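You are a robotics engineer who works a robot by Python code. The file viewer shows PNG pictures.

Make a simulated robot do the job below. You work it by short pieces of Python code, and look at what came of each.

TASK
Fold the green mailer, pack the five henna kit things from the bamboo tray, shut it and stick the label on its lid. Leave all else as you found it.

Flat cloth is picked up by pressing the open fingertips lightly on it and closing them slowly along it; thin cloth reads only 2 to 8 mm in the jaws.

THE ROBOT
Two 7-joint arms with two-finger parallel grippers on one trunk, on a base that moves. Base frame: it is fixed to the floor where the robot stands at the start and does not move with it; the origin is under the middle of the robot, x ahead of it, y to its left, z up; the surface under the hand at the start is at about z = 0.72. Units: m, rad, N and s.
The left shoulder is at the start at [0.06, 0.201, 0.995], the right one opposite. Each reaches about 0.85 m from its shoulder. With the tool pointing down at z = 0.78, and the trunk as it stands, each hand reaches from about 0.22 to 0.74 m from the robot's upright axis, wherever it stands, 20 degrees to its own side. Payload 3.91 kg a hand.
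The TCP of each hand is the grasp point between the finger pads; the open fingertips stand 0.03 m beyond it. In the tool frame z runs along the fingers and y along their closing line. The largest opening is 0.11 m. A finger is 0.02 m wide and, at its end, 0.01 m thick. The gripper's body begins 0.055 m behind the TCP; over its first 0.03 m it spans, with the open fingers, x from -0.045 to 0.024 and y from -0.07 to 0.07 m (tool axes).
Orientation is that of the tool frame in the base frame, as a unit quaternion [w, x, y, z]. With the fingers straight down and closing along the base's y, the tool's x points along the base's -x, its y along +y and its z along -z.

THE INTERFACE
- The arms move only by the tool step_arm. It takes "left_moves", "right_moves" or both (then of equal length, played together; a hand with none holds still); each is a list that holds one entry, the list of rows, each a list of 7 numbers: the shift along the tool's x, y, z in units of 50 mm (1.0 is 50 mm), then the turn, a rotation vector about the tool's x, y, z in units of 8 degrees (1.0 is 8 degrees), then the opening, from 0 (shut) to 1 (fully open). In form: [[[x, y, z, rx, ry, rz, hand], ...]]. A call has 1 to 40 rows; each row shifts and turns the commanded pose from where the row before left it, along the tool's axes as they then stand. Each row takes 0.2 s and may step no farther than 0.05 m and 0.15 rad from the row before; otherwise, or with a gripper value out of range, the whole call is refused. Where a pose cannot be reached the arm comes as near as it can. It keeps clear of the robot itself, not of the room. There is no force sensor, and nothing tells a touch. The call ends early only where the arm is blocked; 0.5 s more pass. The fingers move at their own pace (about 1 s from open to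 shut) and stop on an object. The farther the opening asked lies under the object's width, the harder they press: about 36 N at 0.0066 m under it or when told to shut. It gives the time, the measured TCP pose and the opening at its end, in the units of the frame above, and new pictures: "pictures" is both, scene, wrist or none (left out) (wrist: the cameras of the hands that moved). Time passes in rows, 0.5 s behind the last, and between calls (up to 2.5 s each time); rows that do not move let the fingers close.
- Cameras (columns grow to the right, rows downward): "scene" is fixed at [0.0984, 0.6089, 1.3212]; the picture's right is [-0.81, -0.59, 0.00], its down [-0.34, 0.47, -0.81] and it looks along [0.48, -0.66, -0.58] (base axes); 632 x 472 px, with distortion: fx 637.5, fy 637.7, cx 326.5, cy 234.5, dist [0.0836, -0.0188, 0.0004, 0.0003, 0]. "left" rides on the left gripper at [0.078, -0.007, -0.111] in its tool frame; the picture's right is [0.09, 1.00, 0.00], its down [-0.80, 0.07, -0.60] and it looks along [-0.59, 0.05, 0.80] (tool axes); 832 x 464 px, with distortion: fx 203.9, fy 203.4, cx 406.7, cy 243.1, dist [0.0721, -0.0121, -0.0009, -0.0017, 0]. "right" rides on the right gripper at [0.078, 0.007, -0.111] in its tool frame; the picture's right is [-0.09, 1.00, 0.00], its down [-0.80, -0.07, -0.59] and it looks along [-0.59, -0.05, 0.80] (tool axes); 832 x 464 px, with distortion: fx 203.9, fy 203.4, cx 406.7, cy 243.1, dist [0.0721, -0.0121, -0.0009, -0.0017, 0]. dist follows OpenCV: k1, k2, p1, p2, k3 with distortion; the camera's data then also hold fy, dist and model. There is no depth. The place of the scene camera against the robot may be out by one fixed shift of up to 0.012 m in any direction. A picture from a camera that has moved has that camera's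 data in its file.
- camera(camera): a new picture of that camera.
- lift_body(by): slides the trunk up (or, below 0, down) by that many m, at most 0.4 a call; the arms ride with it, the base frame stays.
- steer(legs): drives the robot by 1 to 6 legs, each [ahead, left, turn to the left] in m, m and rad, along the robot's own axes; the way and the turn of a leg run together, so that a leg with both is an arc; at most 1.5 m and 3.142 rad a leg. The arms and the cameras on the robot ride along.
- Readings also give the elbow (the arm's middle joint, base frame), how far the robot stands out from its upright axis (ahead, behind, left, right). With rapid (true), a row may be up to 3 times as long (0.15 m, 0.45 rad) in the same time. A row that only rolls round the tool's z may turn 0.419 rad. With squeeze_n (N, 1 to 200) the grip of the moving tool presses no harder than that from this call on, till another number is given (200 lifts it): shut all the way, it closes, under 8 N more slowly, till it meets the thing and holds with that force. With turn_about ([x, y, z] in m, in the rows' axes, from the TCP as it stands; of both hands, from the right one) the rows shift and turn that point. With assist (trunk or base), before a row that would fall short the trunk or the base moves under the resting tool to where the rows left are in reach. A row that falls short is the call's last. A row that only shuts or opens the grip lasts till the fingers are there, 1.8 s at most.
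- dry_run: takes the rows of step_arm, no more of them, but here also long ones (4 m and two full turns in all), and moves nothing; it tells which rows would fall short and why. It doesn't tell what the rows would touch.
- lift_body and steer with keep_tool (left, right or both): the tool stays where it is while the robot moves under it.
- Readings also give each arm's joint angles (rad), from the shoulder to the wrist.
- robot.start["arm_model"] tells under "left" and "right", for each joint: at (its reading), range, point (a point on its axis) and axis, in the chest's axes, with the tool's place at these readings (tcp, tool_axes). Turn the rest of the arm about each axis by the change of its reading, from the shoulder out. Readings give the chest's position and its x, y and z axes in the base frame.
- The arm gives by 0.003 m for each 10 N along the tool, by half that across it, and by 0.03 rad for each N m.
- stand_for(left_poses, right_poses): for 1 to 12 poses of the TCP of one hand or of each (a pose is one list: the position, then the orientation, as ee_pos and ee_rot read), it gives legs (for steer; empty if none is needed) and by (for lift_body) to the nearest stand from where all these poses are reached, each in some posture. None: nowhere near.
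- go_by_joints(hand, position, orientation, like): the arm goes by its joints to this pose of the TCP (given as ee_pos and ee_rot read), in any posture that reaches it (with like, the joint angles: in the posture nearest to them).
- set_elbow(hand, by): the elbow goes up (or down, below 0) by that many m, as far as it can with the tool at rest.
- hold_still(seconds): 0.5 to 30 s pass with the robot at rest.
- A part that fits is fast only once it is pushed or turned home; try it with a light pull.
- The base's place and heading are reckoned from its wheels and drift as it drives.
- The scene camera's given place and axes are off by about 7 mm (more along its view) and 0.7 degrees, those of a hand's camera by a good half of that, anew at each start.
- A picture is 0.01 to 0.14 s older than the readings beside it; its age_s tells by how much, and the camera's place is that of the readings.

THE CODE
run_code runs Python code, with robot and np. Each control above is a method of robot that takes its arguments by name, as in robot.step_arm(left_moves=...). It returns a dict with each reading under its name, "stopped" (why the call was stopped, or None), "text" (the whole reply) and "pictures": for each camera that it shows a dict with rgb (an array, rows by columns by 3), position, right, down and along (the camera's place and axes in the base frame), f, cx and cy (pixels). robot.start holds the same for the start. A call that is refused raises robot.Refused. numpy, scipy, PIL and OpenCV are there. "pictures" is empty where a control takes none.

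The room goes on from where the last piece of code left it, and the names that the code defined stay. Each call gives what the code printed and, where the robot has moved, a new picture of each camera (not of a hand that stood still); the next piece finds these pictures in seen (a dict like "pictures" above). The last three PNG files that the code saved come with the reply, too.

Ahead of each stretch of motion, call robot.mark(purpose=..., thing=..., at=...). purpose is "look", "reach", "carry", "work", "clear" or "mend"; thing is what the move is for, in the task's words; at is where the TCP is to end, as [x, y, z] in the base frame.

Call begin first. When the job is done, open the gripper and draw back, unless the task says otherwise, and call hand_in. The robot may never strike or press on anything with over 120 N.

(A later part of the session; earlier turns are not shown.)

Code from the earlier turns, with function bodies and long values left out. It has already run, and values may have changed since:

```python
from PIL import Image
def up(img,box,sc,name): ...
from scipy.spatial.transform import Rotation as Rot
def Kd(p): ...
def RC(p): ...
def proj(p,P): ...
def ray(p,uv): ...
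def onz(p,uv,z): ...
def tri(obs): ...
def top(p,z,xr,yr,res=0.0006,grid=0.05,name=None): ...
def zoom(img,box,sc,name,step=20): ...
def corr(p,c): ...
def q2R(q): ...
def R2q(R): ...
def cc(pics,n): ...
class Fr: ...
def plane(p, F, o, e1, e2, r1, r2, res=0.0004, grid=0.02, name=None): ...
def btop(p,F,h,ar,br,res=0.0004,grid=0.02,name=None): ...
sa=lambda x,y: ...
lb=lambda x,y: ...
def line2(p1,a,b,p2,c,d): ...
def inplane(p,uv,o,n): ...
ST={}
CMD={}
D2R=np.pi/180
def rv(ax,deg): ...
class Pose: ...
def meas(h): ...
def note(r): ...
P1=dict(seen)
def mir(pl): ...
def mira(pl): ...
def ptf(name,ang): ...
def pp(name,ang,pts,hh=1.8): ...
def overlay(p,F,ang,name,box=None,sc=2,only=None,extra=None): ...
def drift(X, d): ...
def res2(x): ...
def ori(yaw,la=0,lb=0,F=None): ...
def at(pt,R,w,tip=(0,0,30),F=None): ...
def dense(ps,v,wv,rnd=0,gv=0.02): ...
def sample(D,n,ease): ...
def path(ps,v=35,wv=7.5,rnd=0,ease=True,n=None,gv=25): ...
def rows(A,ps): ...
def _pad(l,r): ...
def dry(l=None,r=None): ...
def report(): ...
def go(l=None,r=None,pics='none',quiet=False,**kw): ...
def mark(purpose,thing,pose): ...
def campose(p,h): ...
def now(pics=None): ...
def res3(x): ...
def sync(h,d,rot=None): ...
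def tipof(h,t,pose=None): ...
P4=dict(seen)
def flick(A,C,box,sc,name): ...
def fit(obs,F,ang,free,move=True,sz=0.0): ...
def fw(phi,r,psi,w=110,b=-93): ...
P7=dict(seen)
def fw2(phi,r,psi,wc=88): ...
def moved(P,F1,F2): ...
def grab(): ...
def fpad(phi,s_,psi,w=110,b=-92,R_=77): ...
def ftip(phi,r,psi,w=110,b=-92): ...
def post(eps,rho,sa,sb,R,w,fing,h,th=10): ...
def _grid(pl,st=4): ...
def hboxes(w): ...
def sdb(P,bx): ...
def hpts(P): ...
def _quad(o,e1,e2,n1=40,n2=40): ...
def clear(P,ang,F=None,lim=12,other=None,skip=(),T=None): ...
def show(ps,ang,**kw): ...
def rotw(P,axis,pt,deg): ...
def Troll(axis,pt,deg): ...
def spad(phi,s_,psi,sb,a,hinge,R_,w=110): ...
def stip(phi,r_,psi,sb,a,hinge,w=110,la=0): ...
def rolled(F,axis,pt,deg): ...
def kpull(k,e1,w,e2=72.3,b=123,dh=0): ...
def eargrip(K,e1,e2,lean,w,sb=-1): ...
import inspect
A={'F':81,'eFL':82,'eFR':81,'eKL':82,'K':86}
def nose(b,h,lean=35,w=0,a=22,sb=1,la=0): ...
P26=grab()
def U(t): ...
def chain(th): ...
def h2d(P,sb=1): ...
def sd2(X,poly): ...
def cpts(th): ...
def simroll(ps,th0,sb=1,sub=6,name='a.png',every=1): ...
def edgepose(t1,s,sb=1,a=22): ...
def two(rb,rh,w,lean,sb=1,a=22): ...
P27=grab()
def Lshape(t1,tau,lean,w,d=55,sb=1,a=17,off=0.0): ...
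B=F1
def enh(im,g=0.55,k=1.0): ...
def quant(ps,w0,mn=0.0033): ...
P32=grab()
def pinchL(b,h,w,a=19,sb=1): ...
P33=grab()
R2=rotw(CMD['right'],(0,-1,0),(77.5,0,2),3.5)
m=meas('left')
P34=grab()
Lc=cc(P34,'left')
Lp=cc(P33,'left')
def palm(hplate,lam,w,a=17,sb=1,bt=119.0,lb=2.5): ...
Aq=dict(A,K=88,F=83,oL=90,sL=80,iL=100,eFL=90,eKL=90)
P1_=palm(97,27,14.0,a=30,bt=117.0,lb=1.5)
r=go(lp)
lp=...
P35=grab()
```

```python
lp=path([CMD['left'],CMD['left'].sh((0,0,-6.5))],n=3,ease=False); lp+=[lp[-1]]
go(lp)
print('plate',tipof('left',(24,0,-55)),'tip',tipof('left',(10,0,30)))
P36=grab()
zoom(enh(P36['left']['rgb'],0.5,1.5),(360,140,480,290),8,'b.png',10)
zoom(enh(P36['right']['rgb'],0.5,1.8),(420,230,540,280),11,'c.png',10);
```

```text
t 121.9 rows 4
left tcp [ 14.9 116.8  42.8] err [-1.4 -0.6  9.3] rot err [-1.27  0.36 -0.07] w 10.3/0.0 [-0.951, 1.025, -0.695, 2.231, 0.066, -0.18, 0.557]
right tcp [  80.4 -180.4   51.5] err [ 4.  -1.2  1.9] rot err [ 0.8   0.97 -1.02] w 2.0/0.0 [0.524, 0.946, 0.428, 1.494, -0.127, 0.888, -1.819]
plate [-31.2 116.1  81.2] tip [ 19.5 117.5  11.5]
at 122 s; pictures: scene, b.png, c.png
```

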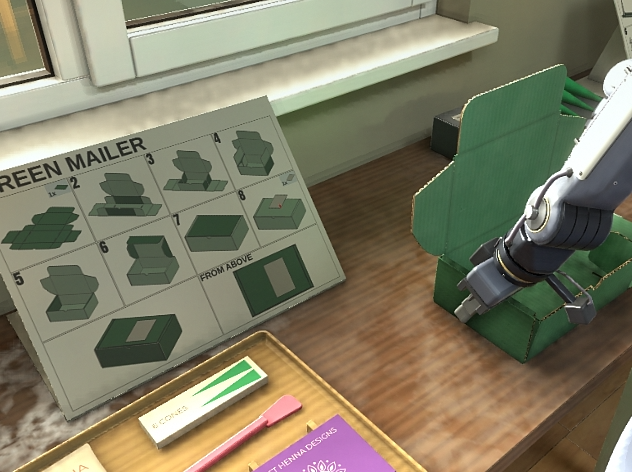

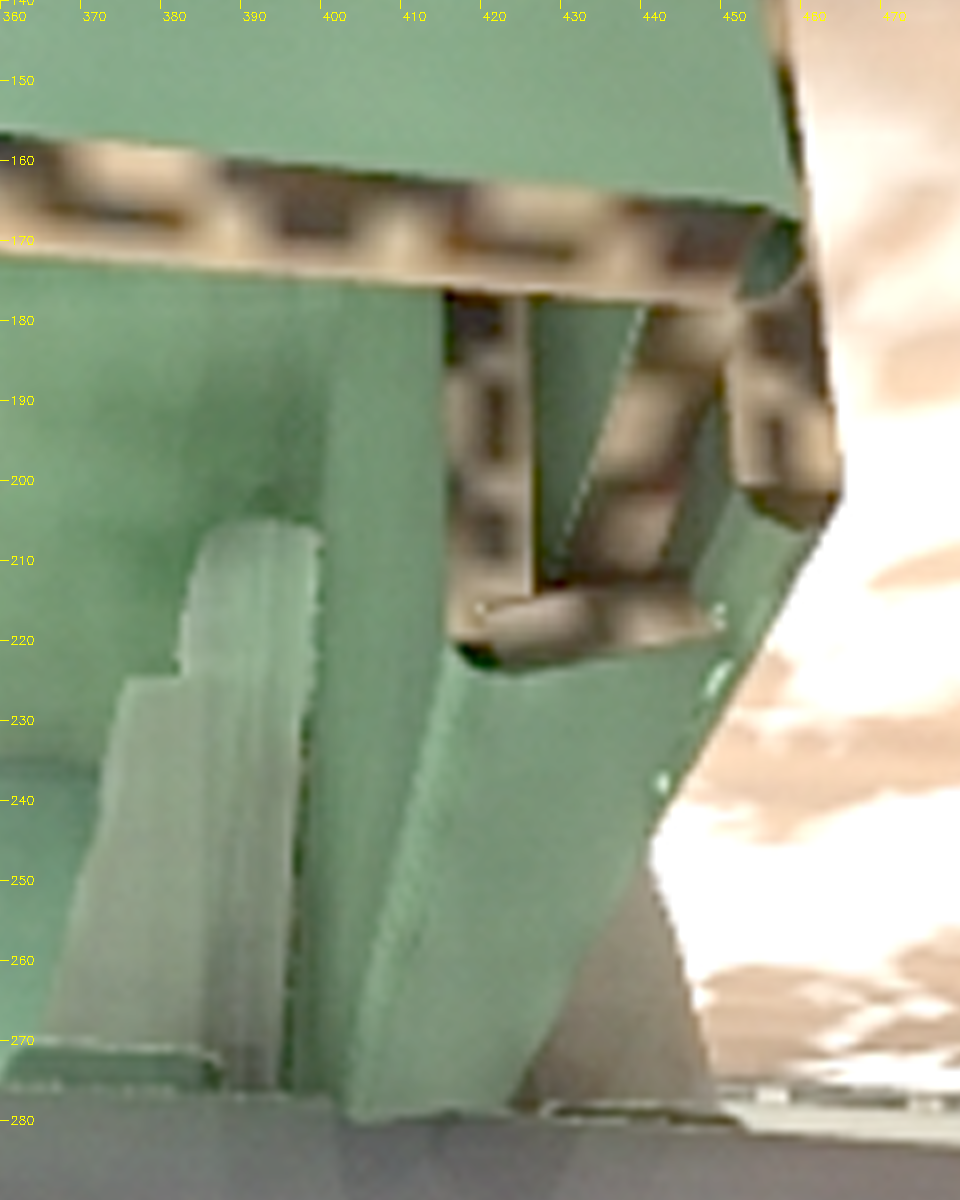

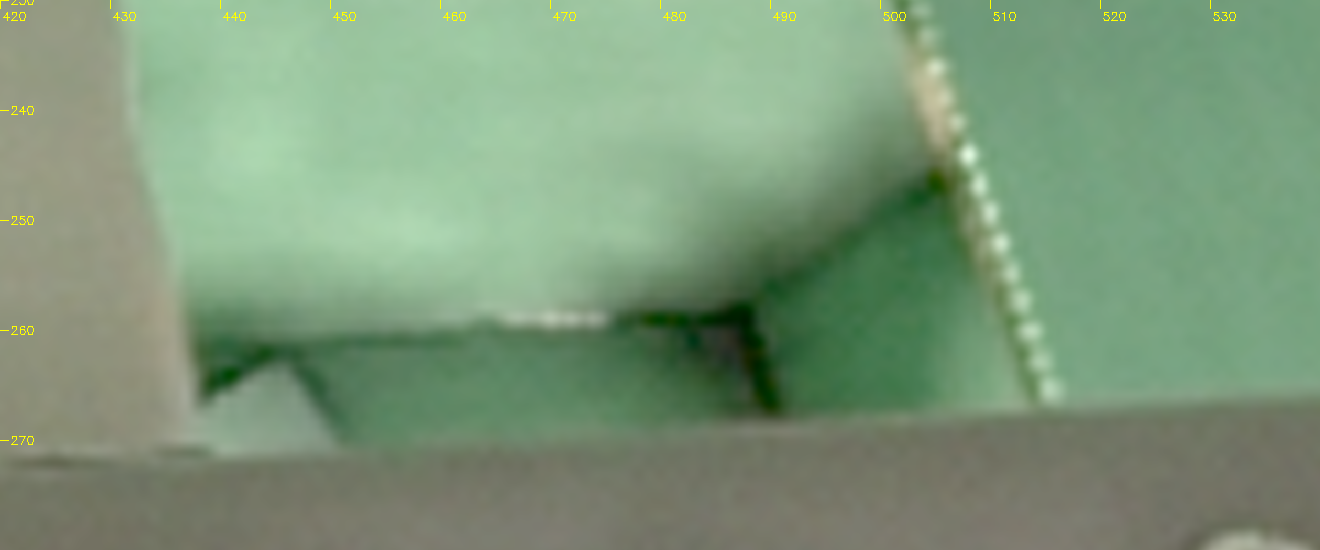

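```python
S=cc(P36,'scene'); Lc=cc(P36,'left'); Rc=cc(P36,'right')
zoom(enh(S['rgb']),(400,40,632,380),3.5,'a.png',20); zoom(enh(Lc['rgb'],0.5,1.5),(0,0,520,330),2.6,'b.png',20); zoom(enh(Rc['rgb'],0.5,1.8),(390,140,690,290),4.5,'c.png',10)
```

```text
at 122 s; pictures: a.png, b.png, c.png
```

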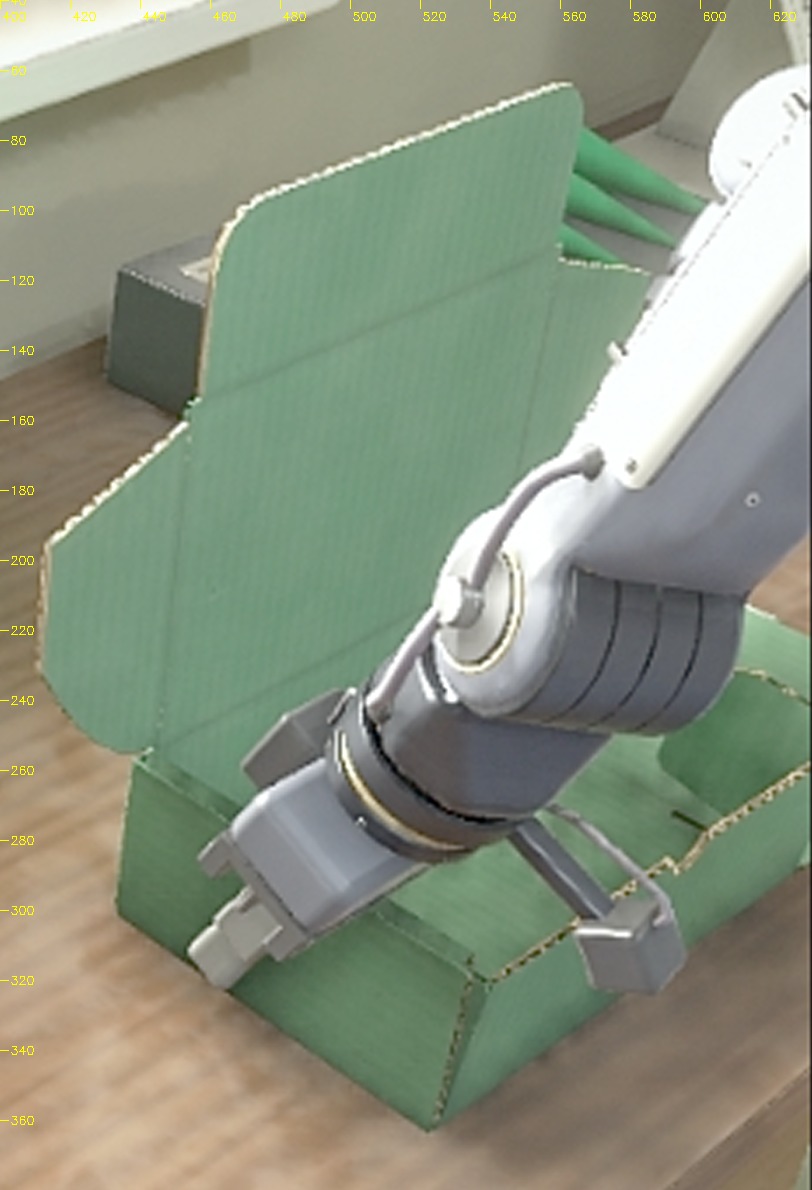

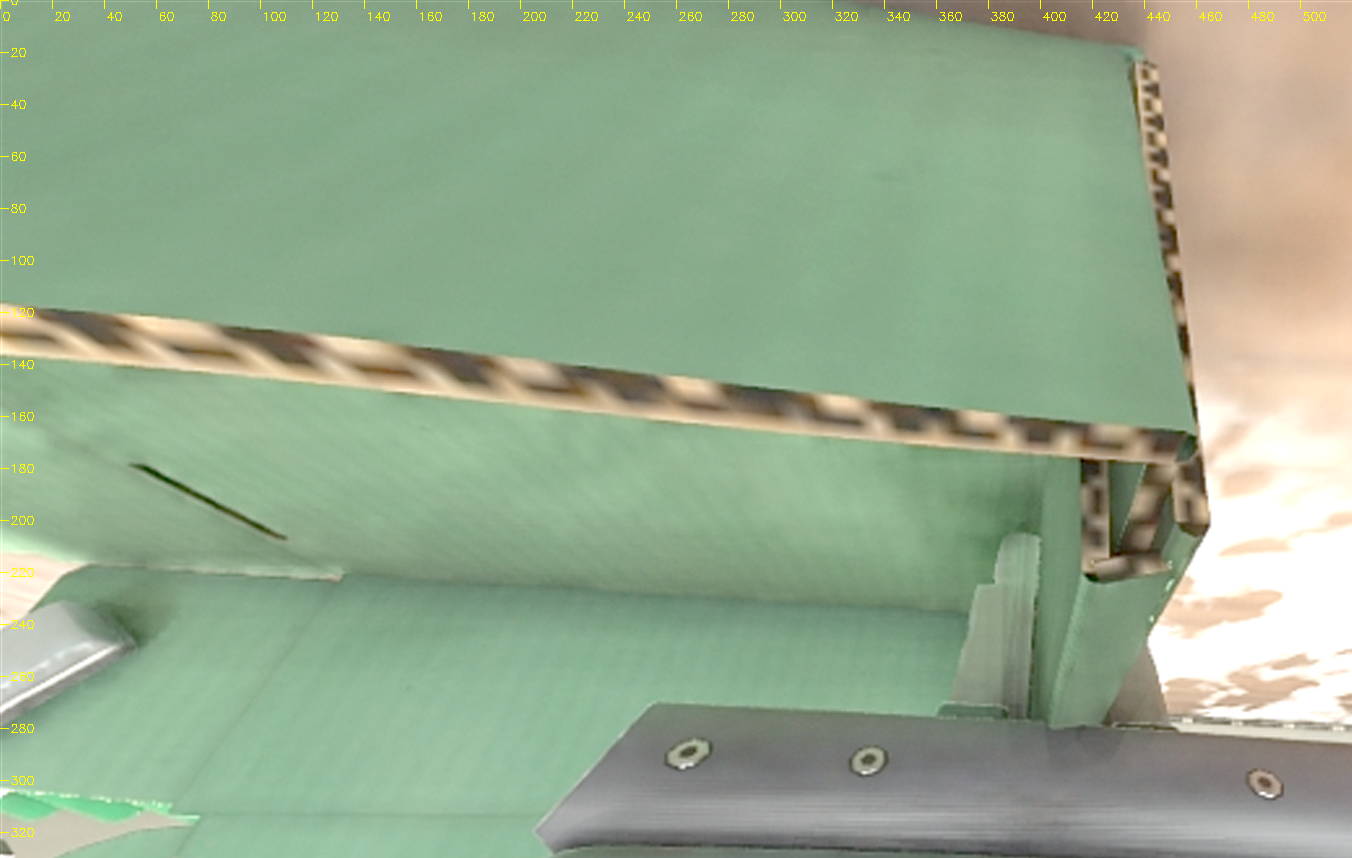

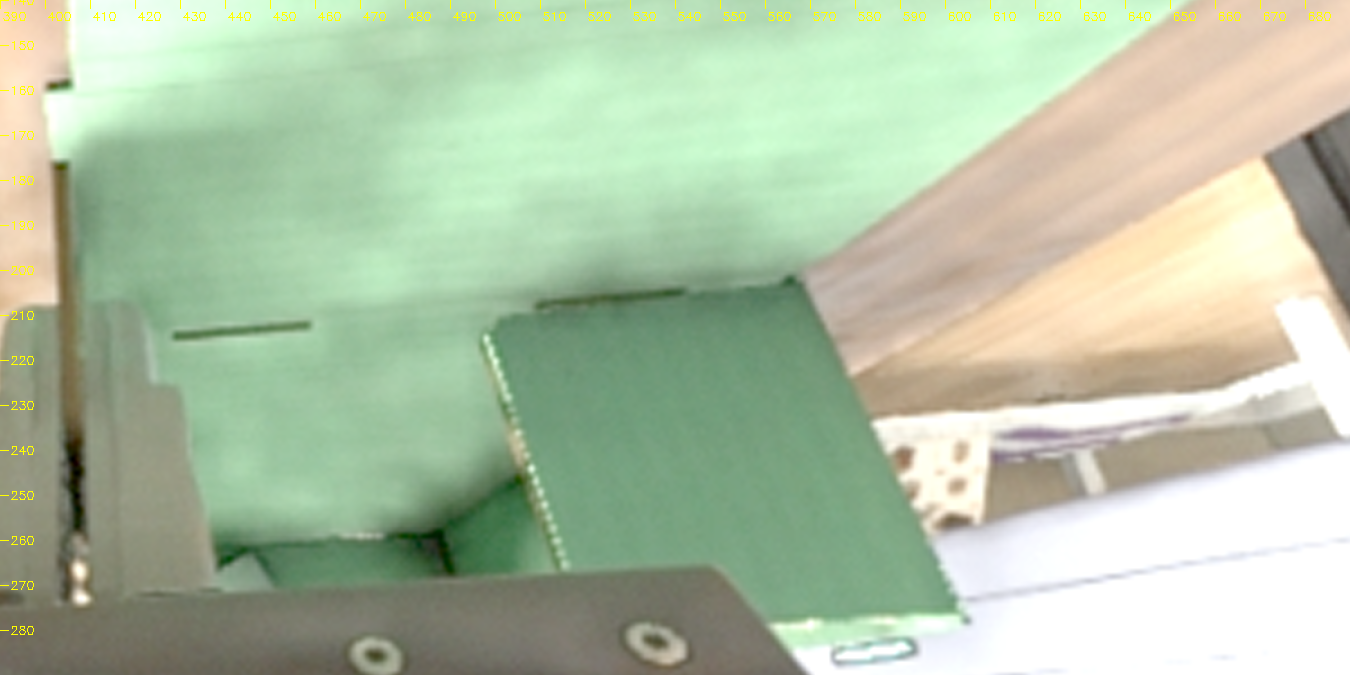

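```python
obs=[(S,('base',(-79.5,121)),(522.5,363)),(S,('base',(79.5,121)),(433,301)),(S,'sRFb',(592,271.5)),(Lc,'sRBf',(50.5,178.5)),(Lc,'sRBb',(110,207)),(Lc,('base',(-79.5,120)),(440,22)),(Rc,'sRBb',(428.5,214.5)),(Rc,'sRBf',(459,212)),(Rc,'sRFb',(509,207.5)),(Rc,'sRFf',(542,204.5)),(S,'dL1',(414,195)),(S,'dL0',(453,161)),(S,'fTL',(540,320.5)),(Lc,'fTL',(454,173))]
F1,a1=fit(obs,B,Aq,['F','K'])
def onplane(p,uv,F,ax,val):
    o=F.l(p['position'])*1000; d=F.R.T@ray(p,[uv])[0]; return o+d*(val-o[ax])/d[ax]
for nm,uv,a_ in [('in face top',(415.7,219),-74.5),('in face lower',(415.3,177),-74.2),('in back top',(426.7,213),-74.5),('in back lower',(426,177),-74.2),('strip top in',(422,224),-74.5),('strip top out',(448,220),-75),('outer top out',(465,200),-79.3),('outer top in',(452,200),-79.3),('outer top',(460,206),-79.3),('outer bot out',(445,24),-79.3),('outer bot in',(436,24),-79.3)]:
    print(nm,np.round(onplane(Lc,uv,F1,0,a_),1))
m=meas('left'); print('inner tip',np.round(F1.l(m.pt([10e-3,-m.w/2,0.03]))*1000,1),'outer pad top',np.round(F1.l(m.pt([0,m.w/2,-0.04]))*1000,1))
```

```text
shift [ 4.22  0.31 -0.9   0.  ] {'F': 82.3, 'eFL': 90.0, 'eFR': 81.0, 'eKL': 90.0, 'K': 88.5, 'oL': 90.0, 'sL': 80.0, 'iL': 100.0} res [0.5 2.  0.6 2.9 1.6 3.2 2.2 2.4 2.5 3.2 1.3 1.1 0.8 0.6]
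in face top [-74.5 113.2  79. ]
in face lower [-74.2 113.2  67. ]
in back top [-74.5 115.6  77.3]
in back lower [-74.2 115.7  66.7]
strip top in [-74.5 114.5  80.2]
strip top out [-75.  119.9  79.1]
outer top out [-79.3 122.2  77.1]
outer top in [-79.3 119.6  77.3]
outer top [-79.3 121.1  78.6]
outer bot out [-79.3 122.9   1.8]
outer bot in [-79.3 119.7   2.8]
inner tip [ 13.5 112.2  11.4] outer pad top [ -9.1 120.8  78.6]
at 122 s; pictures: none, as the robot has not moved
```

```python
B=F1
Q=rotw(CMD['left'],(1,0,0),(0,121,72),2.6)
mark('work','tabs of the left side wall',Q)
go(path([CMD['left'],Q],n=2,ease=False)+[Q]*2,squeeze_n=20)
print('plate',tipof('left',(24,0,-55)),'tip',tipof('left',(10,0,30)))
go([Q.sh((0,0,-1))]*3,squeeze_n=7)
print('plate',tipof('left',(24,0,-55)),'tip',tipof('left',(10,0,30)))
P37=grab()
zoom(enh(P37['left']['rgb'],0.5,1.5),(360,140,480,290),8,'b.png',10)
zoom(enh(P37['right']['rgb'],0.5,1.8),(420,230,540,280),11,'c.png',10);
```

```text
t 123.1 rows 4
left tcp [  8.7 117.2  41. ] err [-1.7 -1.8  7.7] rot err [-2.64  0.52 -0.83] w 10.5/0.0 [-0.965, 1.037, -0.705, 2.225, 0.068, -0.168, 0.55]
right tcp [  79.  -179.5   51.5] err [ 4.  -1.2  1.9] rot err [ 0.72  0.9  -1.04] w 2.0/0.0 [0.522, 0.946, 0.428, 1.494, -0.127, 0.888, -1.817]
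plate [-37.4 115.5  79.4] tip [ 13.1 118.6   9.7]
t 123.9 rows 3
left tcp [  8.7 116.5  41.9] err [-1.6 -2.5  9.6] rot err [-2.06  0.59 -0.8 ] w 11.9/0.0 [-0.976, 1.045, -0.71, 2.222, 0.073, -0.159, 0.55]
right tcp [  78.9 -179.5   51.5] err [ 3.9 -1.2  1.9] rot err [ 0.72  0.9  -1.04] w 2.0/0.0 [0.522, 0.946, 0.428, 1.496, -0.127, 0.887, -1.817]
plate [-37.2 114.4  80.4] tip [ 13.1 118.2  10.6]
at 124 s; pictures: scene, b.png, c.png
```

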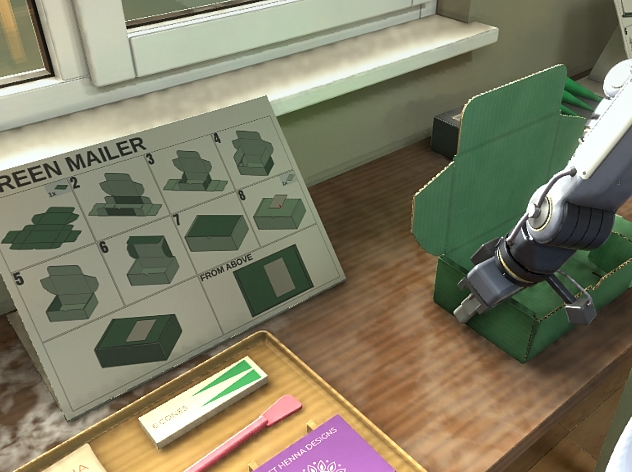

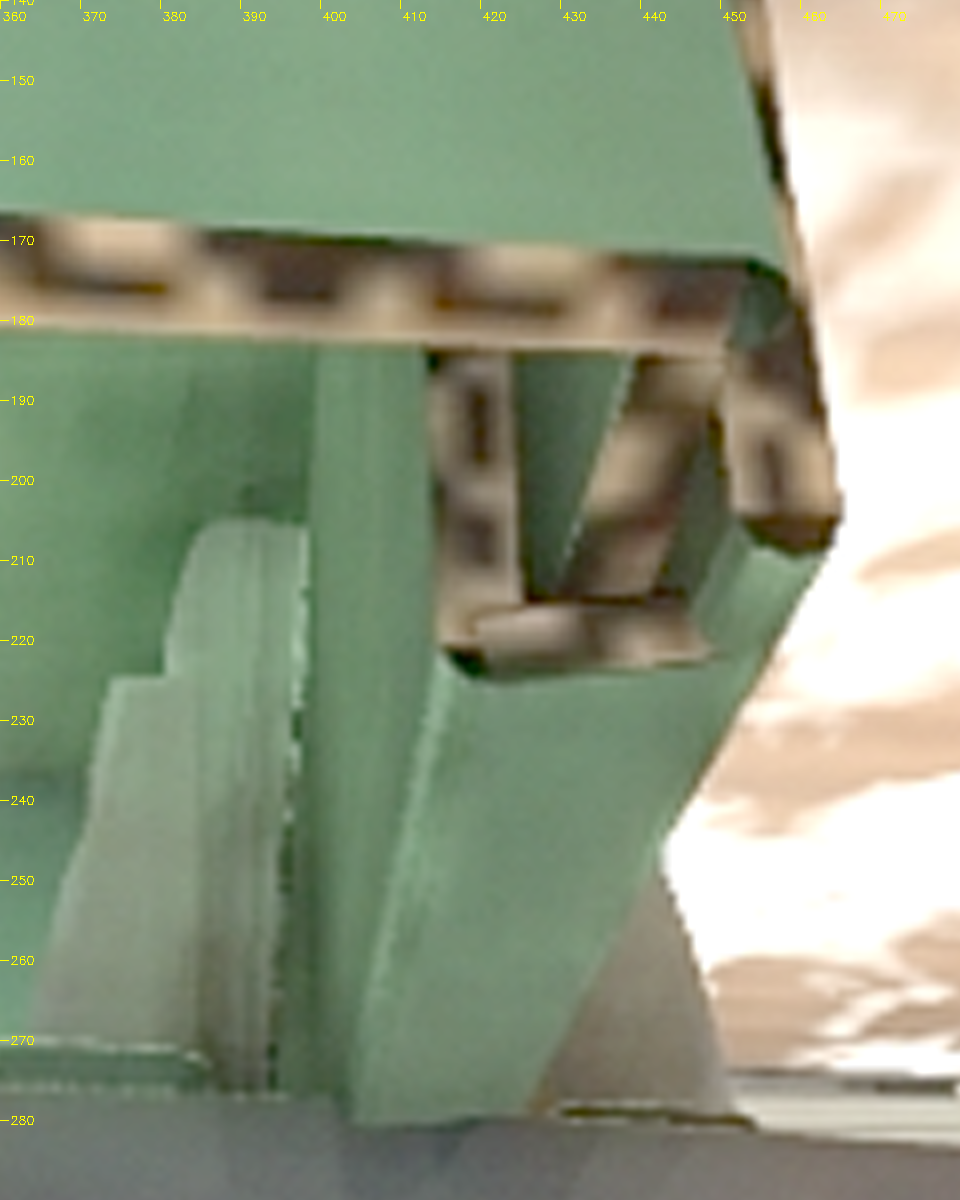

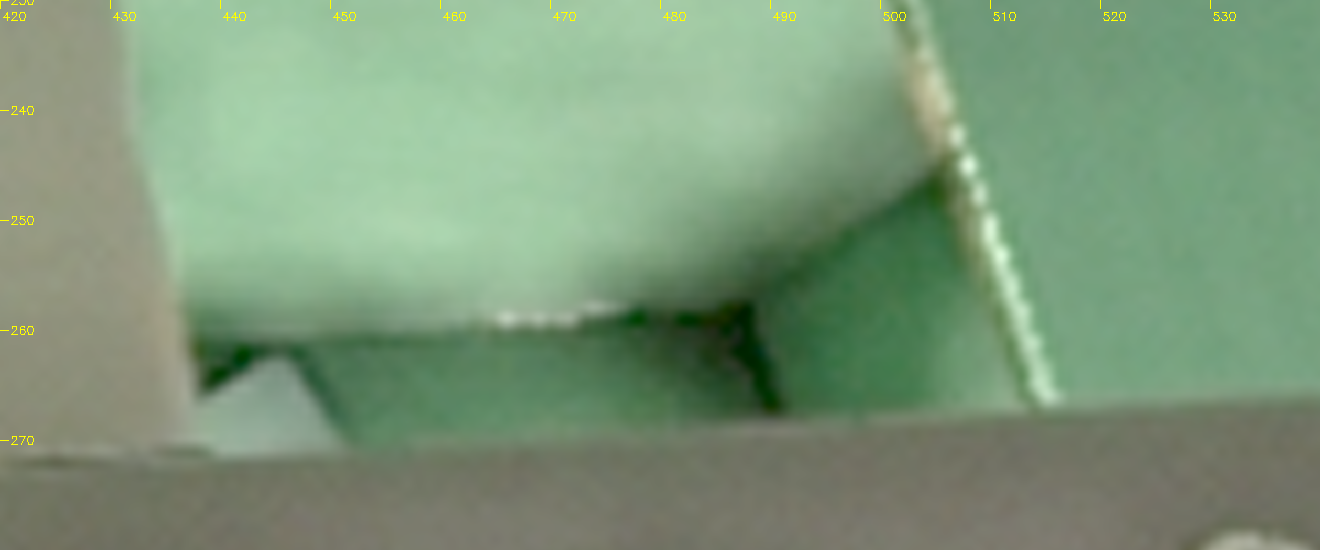

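```python
Lc=cc(P37,'left')
for nm,uv,a_ in [('in face top',(414.5,219),-74.5),('in face lower',(413.3,184),-74.2),('strip top in',(421,225),-74.5),('strip top out',(448,222.5),-75),('strip bot in',(425.5,215.3),-74.5),('strip bot out',(445,215),-75),('outer top out',(465,204),-79.3),('outer top',(460,209),-79.3)]:
    print(nm,np.round(onplane(Lc,uv,B,0,a_),1))
m=meas('left')
Q1=Pose(m.p,m.R,0.017); Q2=palm(88,27,17,a=23.5,bt=117.3,lb=0.5)
lp=[Pose(m.p+np.array([0,0,-0.002]),m.R,0.017),Q1,Q2,Q2]
mark('work','tabs of the left side wall',Q2)
go(lp,squeeze_n=200)
m=meas('left'); print('inner tip',tipof('left',(10,-m.w*500,30)),'outer pad top',tipof('left',(0,m.w*500,-35)))
P38=grab(); Lc=cc(P38,'left')
zoom(enh(P38['left']['rgb'],0.5,1.5),(360,120,480,270),8,'b.png',10)
zoom(enh(P38['right']['rgb'],0.5,1.8),(420,230,540,280),11,'c.png',10);
```

```text
in face top [-74.5 112.5  79.2]
in face lower [-74.2 112.5  69.5]
strip top in [-74.5 113.7  80.6]
strip top out [-75.  119.2  80.1]
strip bot in [-74.5 114.8  78.2]
strip bot out [-75.  118.8  78.3]
outer top out [-79.3 121.4  78.8]
outer top [-79.3 120.3  79.9]
t 124.8 rows 4
left tcp [  7.9 118.6  50.1] err [-2.   1.5  0.2] rot err [-0.11 -0.13  0.12] w 16.7/17.0 [-0.949, 0.99, -0.698, 2.253, 0.058, -0.197, 0.543]
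right tcp [  79.  -179.2   51.5] err [ 4.  -0.9  1.9] rot err [ 0.71  1.   -0.84] w 2.0/0.0 [0.524, 0.942, 0.429, 1.499, -0.126, 0.888, -1.819]
inner tip [ 12.7 110.4  18.7] outer pad top [ -8.1 126.7  81.3]
at 125 s; pictures: scene, left, b.png, c.png
```

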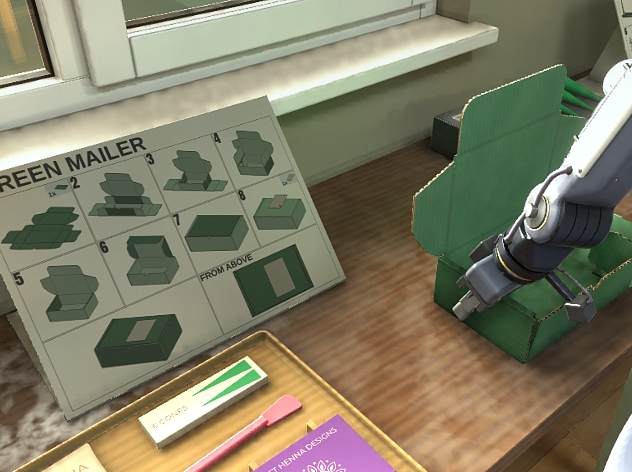

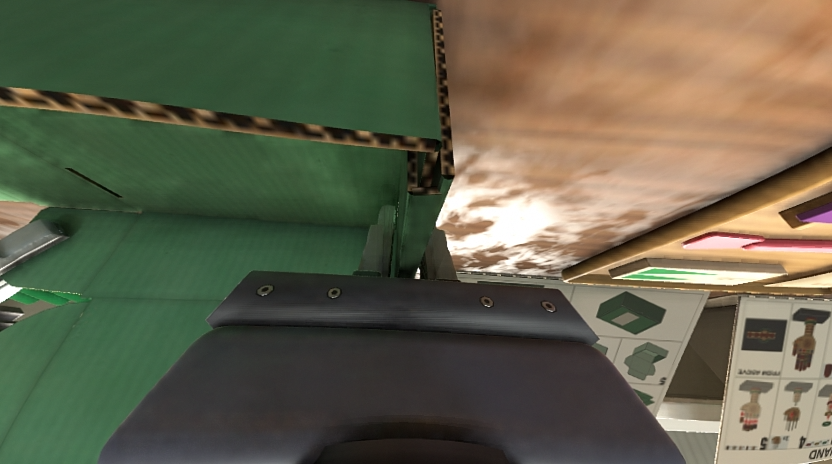

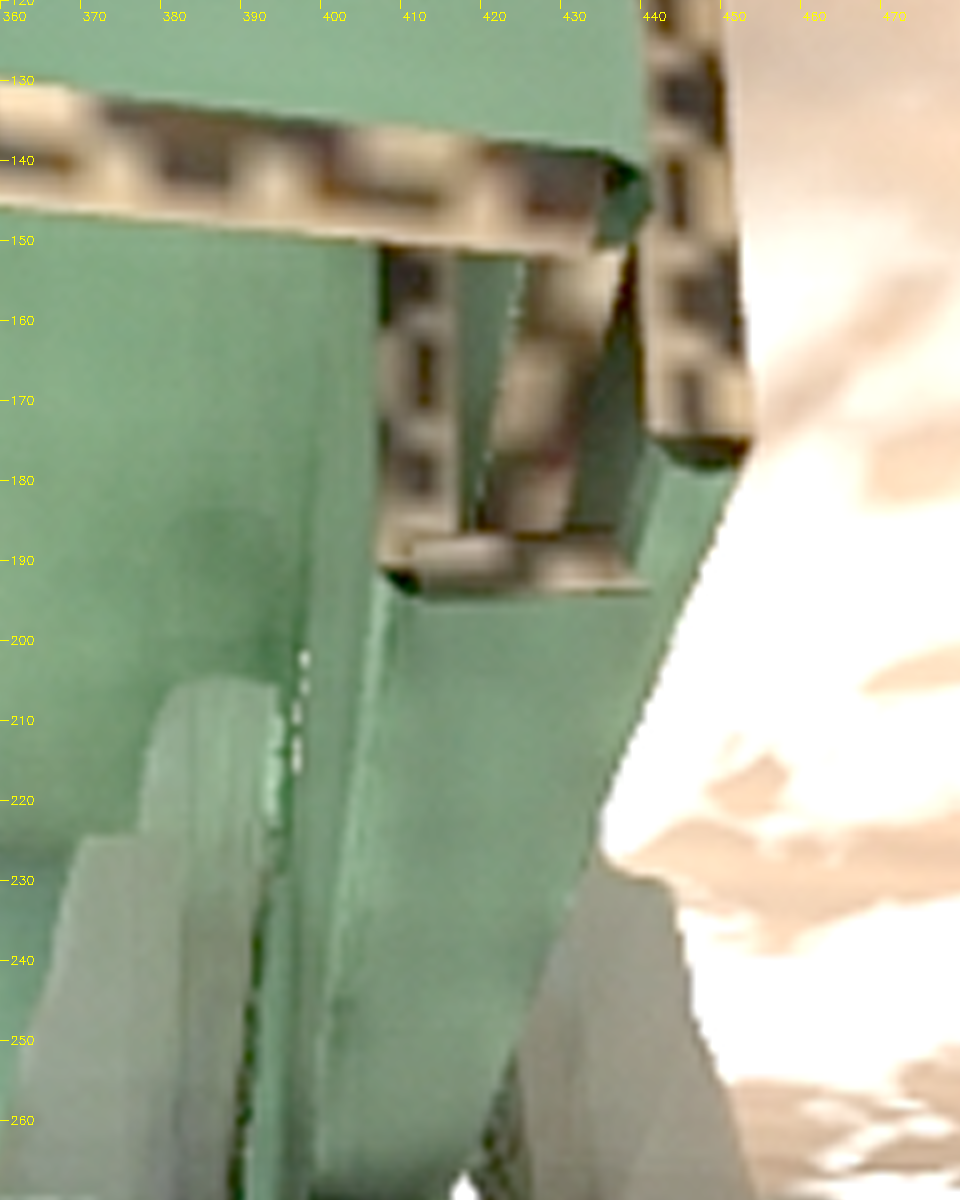

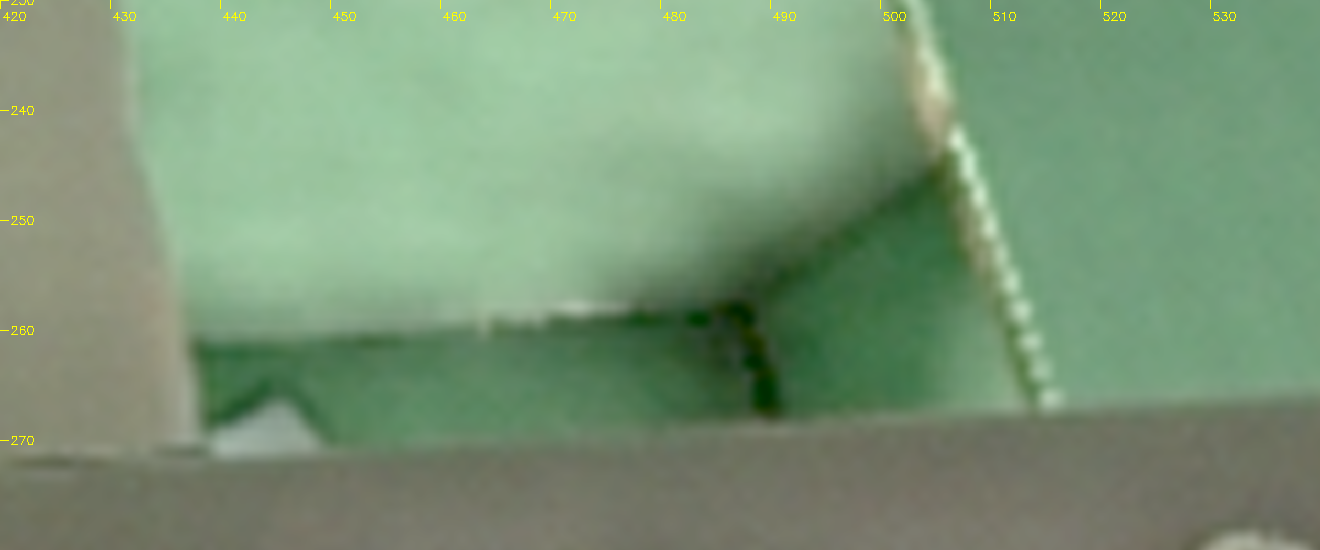

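```python
for nm,uv,a_ in [('in face top',(407.3,190),-74.5),('in face lower',(407,151),-74.2),('strip top in',(413,195),-74.5),('strip top out',(440,194.3),-75),('strip bot in',(417.5,186.5),-74.5),('strip bot out',(437,186),-75),('outer top out',(454,174),-79.3),('outer top in',(441,174),-79.3),('outer top',(449,178.5),-79.3),('outer bot out',(441,12),-79.3),('outer bot in',(433,12),-79.3)]:
    print(nm,np.round(onplane(Lc,uv,B,0,a_),1))
for uv in [(398,202),(397,215),(398.5,175)]: print('foot',np.round(onplane(Lc,uv,B,2,4.0),1))
for uv in [(66.5,168.5),(122,197)]: print('right slot',np.round(onplane(Lc,uv,B,2,3.0),1))
# flat blank for comparison
for nm,P in (('P1',P1),('P4',P4),('P7',P7)):
    print(nm,list(P))
Lq=cc(P26,'left'); zoom(enh(Lq['rgb'],0.8),(360,80,410,180),10,'a.png',10)
Lq=cc(P27,'left'); zoom(enh(Lq['rgb'],0.6),(305,75,355,165),10,'b.png',10)
zoom(enh(Lc['rgb'],0.5,1.8),(385,150,420,235),12,'c.png',10);
```

```text
in face top [-74.5 114.8  78.7]
in face lower [-74.2 114.4  66.4]
strip top in [-74.5 116.1  79.9]
strip top out [-75.  121.9  79.6]
strip bot in [-74.5 117.1  77.5]
strip bot out [-75.  121.3  77.3]
outer top out [-79.3 123.8  77.8]
outer top in [-79.3 121.2  78.1]
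outer top [-79.3 122.7  79.1]
outer bot out [-79.3 123.3   7.2]
outer bot in [-79.3 120.6   7.9]
foot [ 26.9 112.9   4. ]
foot [ 45.8 112.8   4. ]
foot [ -2.8 112.1   4. ]
right slot [  25.  -113.2    3. ]
right slot [  55.  -110.5    3. ]
P1 ['scene', 'right', 'left']
P4 ['scene', 'right', 'left']
P7 ['scene', 'right', 'left']
at 125 s; pictures: a.png, b.png, c.png
```

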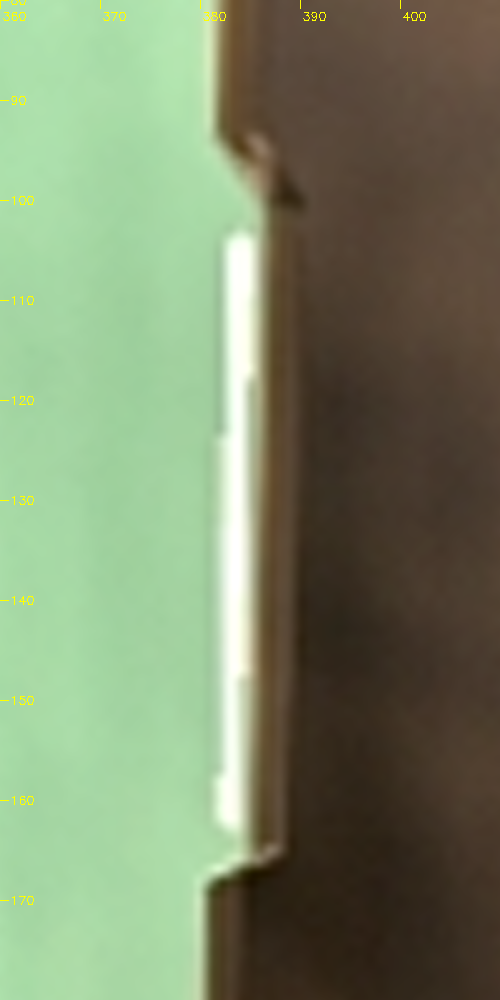

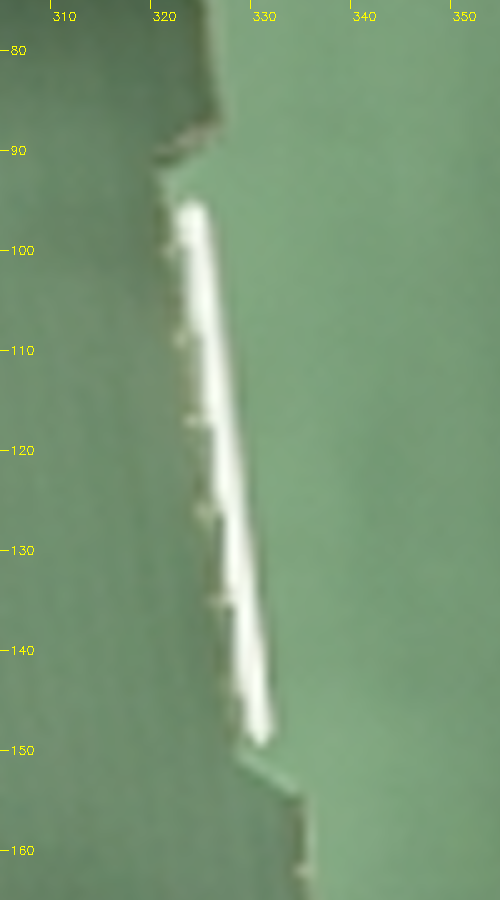

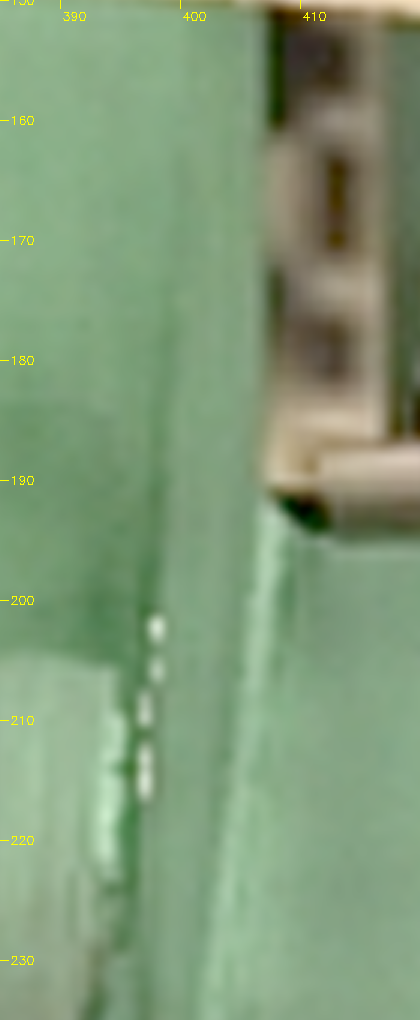

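```python
ims=[]
for nm,P in (('32',P32),('33',P33),('34',P34),('35',P35),('36',P36),('37',P37),('38',P38)):
    im=(P['right']['rgb'].astype(float)/255)**2.2
    sub=im[248:266,462:481]; ex=sub[...,0]+sub[...,2]-sub[...,1]*((im[263:267,455:480,0]+im[263:267,455:480,2]).sum()/im[263:267,455:480,1].sum())
    lum=sub.mean(2); ref=np.median(im[243:249,455:475,1])
    print(nm,round(ex.sum()/ref,1),np.round(lum.mean(1)/ref,2))
    ims.append(zoom(enh(P['right']['rgb'],0.5,2.5),(435,250,495,268),10,None,0))
Image.fromarray(np.vstack(ims)).save('a.png')
```

```text
32 22.7 [0.46 0.41 0.36 0.32 0.28 0.23 0.23 0.21 0.1  0.07 0.09 0.1  0.1  0.11 0.12 0.12 0.14 0.13]
33 46.3 [0.6  0.61 0.63 0.64 0.58 0.51 0.36 0.22 0.12 0.06 0.07 0.09 0.09 0.1  0.11 0.12 0.12 0.13]
34 29.4 [0.57 0.53 0.48 0.43 0.36 0.28 0.21 0.16 0.12 0.09 0.18 0.05 0.05 0.06 0.07 0.07 0.09 0.09]
35 51.6 [0.53 0.53 0.54 0.54 0.52 0.47 0.42 0.36 0.33 0.29 0.24 0.17 0.04 0.04 0.04 0.05 0.05 0.06]
36 56.0 [0.54 0.55 0.55 0.56 0.53 0.46 0.41 0.36 0.33 0.3  0.27 0.27 0.06 0.04 0.05 0.06 0.06 0.07]
37 56.5 [0.51 0.51 0.51 0.51 0.47 0.42 0.37 0.32 0.29 0.25 0.26 0.21 0.04 0.03 0.04 0.04 0.05 0.06]
38 60.2 [0.51 0.52 0.53 0.53 0.51 0.46 0.43 0.38 0.35 0.33 0.34 0.13 0.05 0.04 0.05 0.05 0.06 0.07]
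at 125 s; pictures: a.png
```

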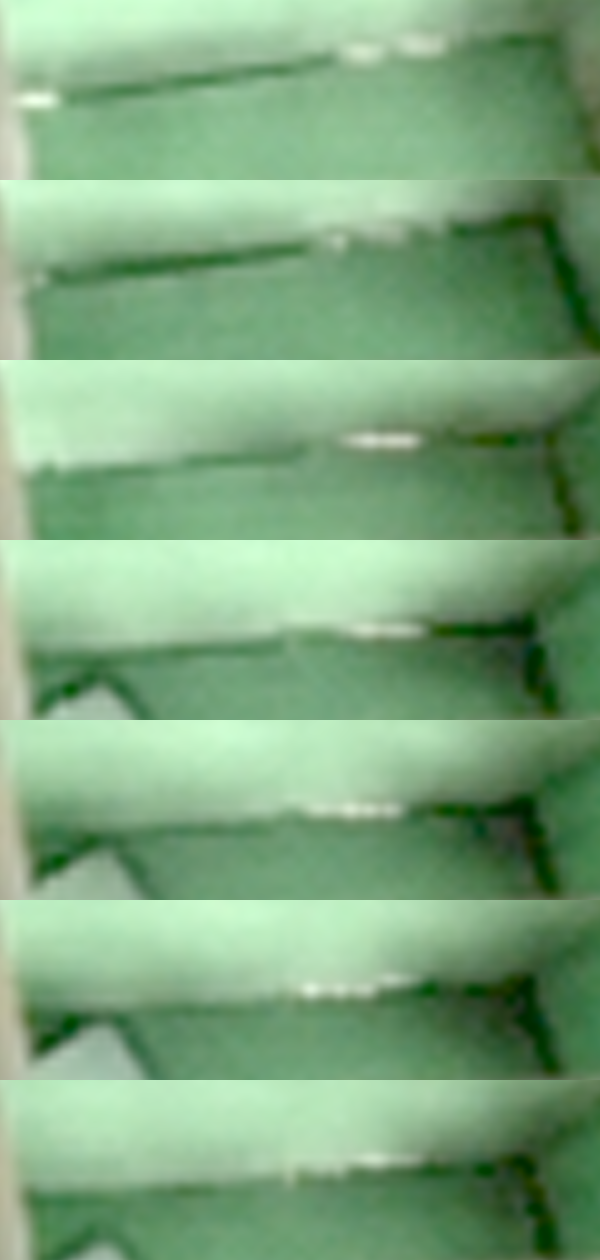

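```python
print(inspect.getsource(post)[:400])
A={'F':82.5,'eFL':90,'eFR':81,'eKL':90,'K':86,'oL':90,'sL':90,'iL':90}
m=meas('right'); print('tips',tipof('right',(0,0,30)), np.round(Rot.from_matrix(B.R.T@m.R@(B.R.T@ori(90,0,-37)).T).as_rotvec()/D2R,1))
def earR(eps,yaw,lean,ldir,w,rho=45,h=27):
    return post(eps,rho,1,-1,ori(yaw,-lean*np.sin(ldir*D2R),-lean*np.cos(ldir*D2R)),w,-1,h)
EP=[(0,90,37,0,10),(20,72,35,18,10),(45,50,30,40,10),(70,28,24,62,10),(95,10,20,80,20),(120,2,20,88,36),(145,0,20,90,40),(163,0,20,90,40)]
WE=[earR(*e) for e in EP]
Lh=palm(80,27,0,a=23.5,bt=117.8,lb=0)
for e,P in zip(EP,WE): print(e,np.round(B.l(P.p)*1000),clear(P,dict(A,eKR=e[0]),lim=14,other=Lh))
rp=path([CMD['right']]+WE,v=22,wv=7.5,rnd=0.4); print(len(rp))
dry(None,rp)
dry([Lh]+path([Lh,rotw(Lh,(1,0,0),(0,122,0),-8.5)],n=5))
```

```text
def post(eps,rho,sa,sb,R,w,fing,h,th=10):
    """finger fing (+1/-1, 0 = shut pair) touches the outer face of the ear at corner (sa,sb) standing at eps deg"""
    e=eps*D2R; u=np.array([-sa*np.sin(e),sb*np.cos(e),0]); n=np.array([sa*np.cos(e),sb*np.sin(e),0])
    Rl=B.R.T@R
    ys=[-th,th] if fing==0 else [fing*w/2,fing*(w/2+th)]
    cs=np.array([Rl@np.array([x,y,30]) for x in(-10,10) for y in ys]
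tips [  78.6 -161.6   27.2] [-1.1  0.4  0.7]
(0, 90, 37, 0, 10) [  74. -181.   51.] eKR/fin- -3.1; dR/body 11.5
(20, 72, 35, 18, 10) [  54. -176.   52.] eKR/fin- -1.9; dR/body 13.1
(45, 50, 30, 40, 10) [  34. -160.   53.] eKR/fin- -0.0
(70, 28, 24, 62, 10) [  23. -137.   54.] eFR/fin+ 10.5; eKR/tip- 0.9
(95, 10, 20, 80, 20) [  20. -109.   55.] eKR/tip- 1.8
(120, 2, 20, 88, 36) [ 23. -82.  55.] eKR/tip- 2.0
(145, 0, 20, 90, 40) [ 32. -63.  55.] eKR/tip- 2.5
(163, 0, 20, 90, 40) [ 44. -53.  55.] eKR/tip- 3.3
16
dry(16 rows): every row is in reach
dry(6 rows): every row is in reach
at 125 s; pictures: scene
```

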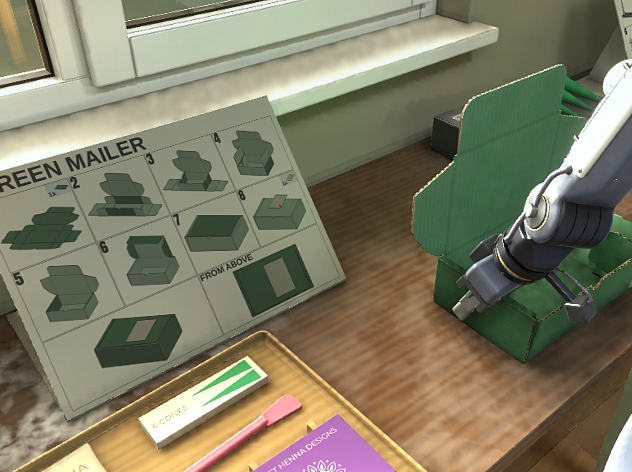

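```python
print(ST['left_elbow'],np.round(B.l(np.array(ST['left_elbow']))*1000))
def lead(ps,w0,k=1,mn=0.0035):
    ws=[p.w for p in ps][k:]+[ps[-1].w]*k
    return quant([Pose(p.p,p.R,w) for p,w in zip(ps,ws)],w0,mn)
Lh=palm(77.5,27,0,a=23.5,bt=117.3,lb=0)
lp=[palm(84,27,17,a=23.5,bt=117.3,lb=0),palm(81,27,0,a=23.5,bt=117.3,lb=0),palm(79,27,0,a=23.5,bt=117.3,lb=0),Lh,Lh]
mark('reach','left side wall of the green mailer',Lh)
go(lp)
EP[-1]=(166,0,20,90,40); WE=[earR(*e) for e in EP]
WE[0]=Pose(CMD['right'].p+B.R@np.array([-0.002,0,0]),CMD['right'].R,0.010)
rp=[WE[0]]+lead(path(WE,v=20,wv=7.5,rnd=0.4),0.010)
print([round(p.w*1000) for p in rp])
mark('work','right back ear of the green mailer',rp[-1])
r=go(None,rp)
P39=grab()
overlay(cc(P39,'scene'),B,dict(A,eKR=163),'s.png',box=(400,40,632,380),sc=3.5)
overlay(cc(P39,'right'),B,dict(A,eKR=163),'r.png',sc=1.6);
```

```text
[0.1403, -0.0165, 1.2479] [-180.   83.  529.]
t 125.9 rows 5
left tcp [  8.6 116.9  43.7] err [-1.2 -0.4  4.3] rot err [-0.03  0.3   0.15] w 9.2/0.0 [-0.918, 1.002, -0.675, 2.243, 0.051, -0.208, 0.543]
right tcp [  78.8 -179.    51.5] err [ 3.7 -0.6  1.9] rot err [ 0.71  1.   -0.84] w 2.0/0.0 [0.522, 0.944, 0.428, 1.497, -0.127, 0.887, -1.819]
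[10, 10, 10, 10, 10, 10, 10, 10, 10, 10, 16, 20, 32, 40, 40, 40, 40]
t 130.0 rows 17
left tcp [ 10.2 118.3  43.6] err [0.3 1.  4.2] rot err [-0.1  0.2  0.5] w 9.3/0.0 [-0.923, 1.007, -0.679, 2.243, 0.058, -0.211, 0.546]
right tcp [ 50.  -50.6  57.8] err [4.2 1.5 2.6] rot err [ 0.85  0.71 -0.79] w 39.6/40.0 [-0.826, 0.974, -0.635, 1.951, 0.604, 0.171, -0.251]
at 130 s; pictures: scene, right, left, s.png, r.png
```

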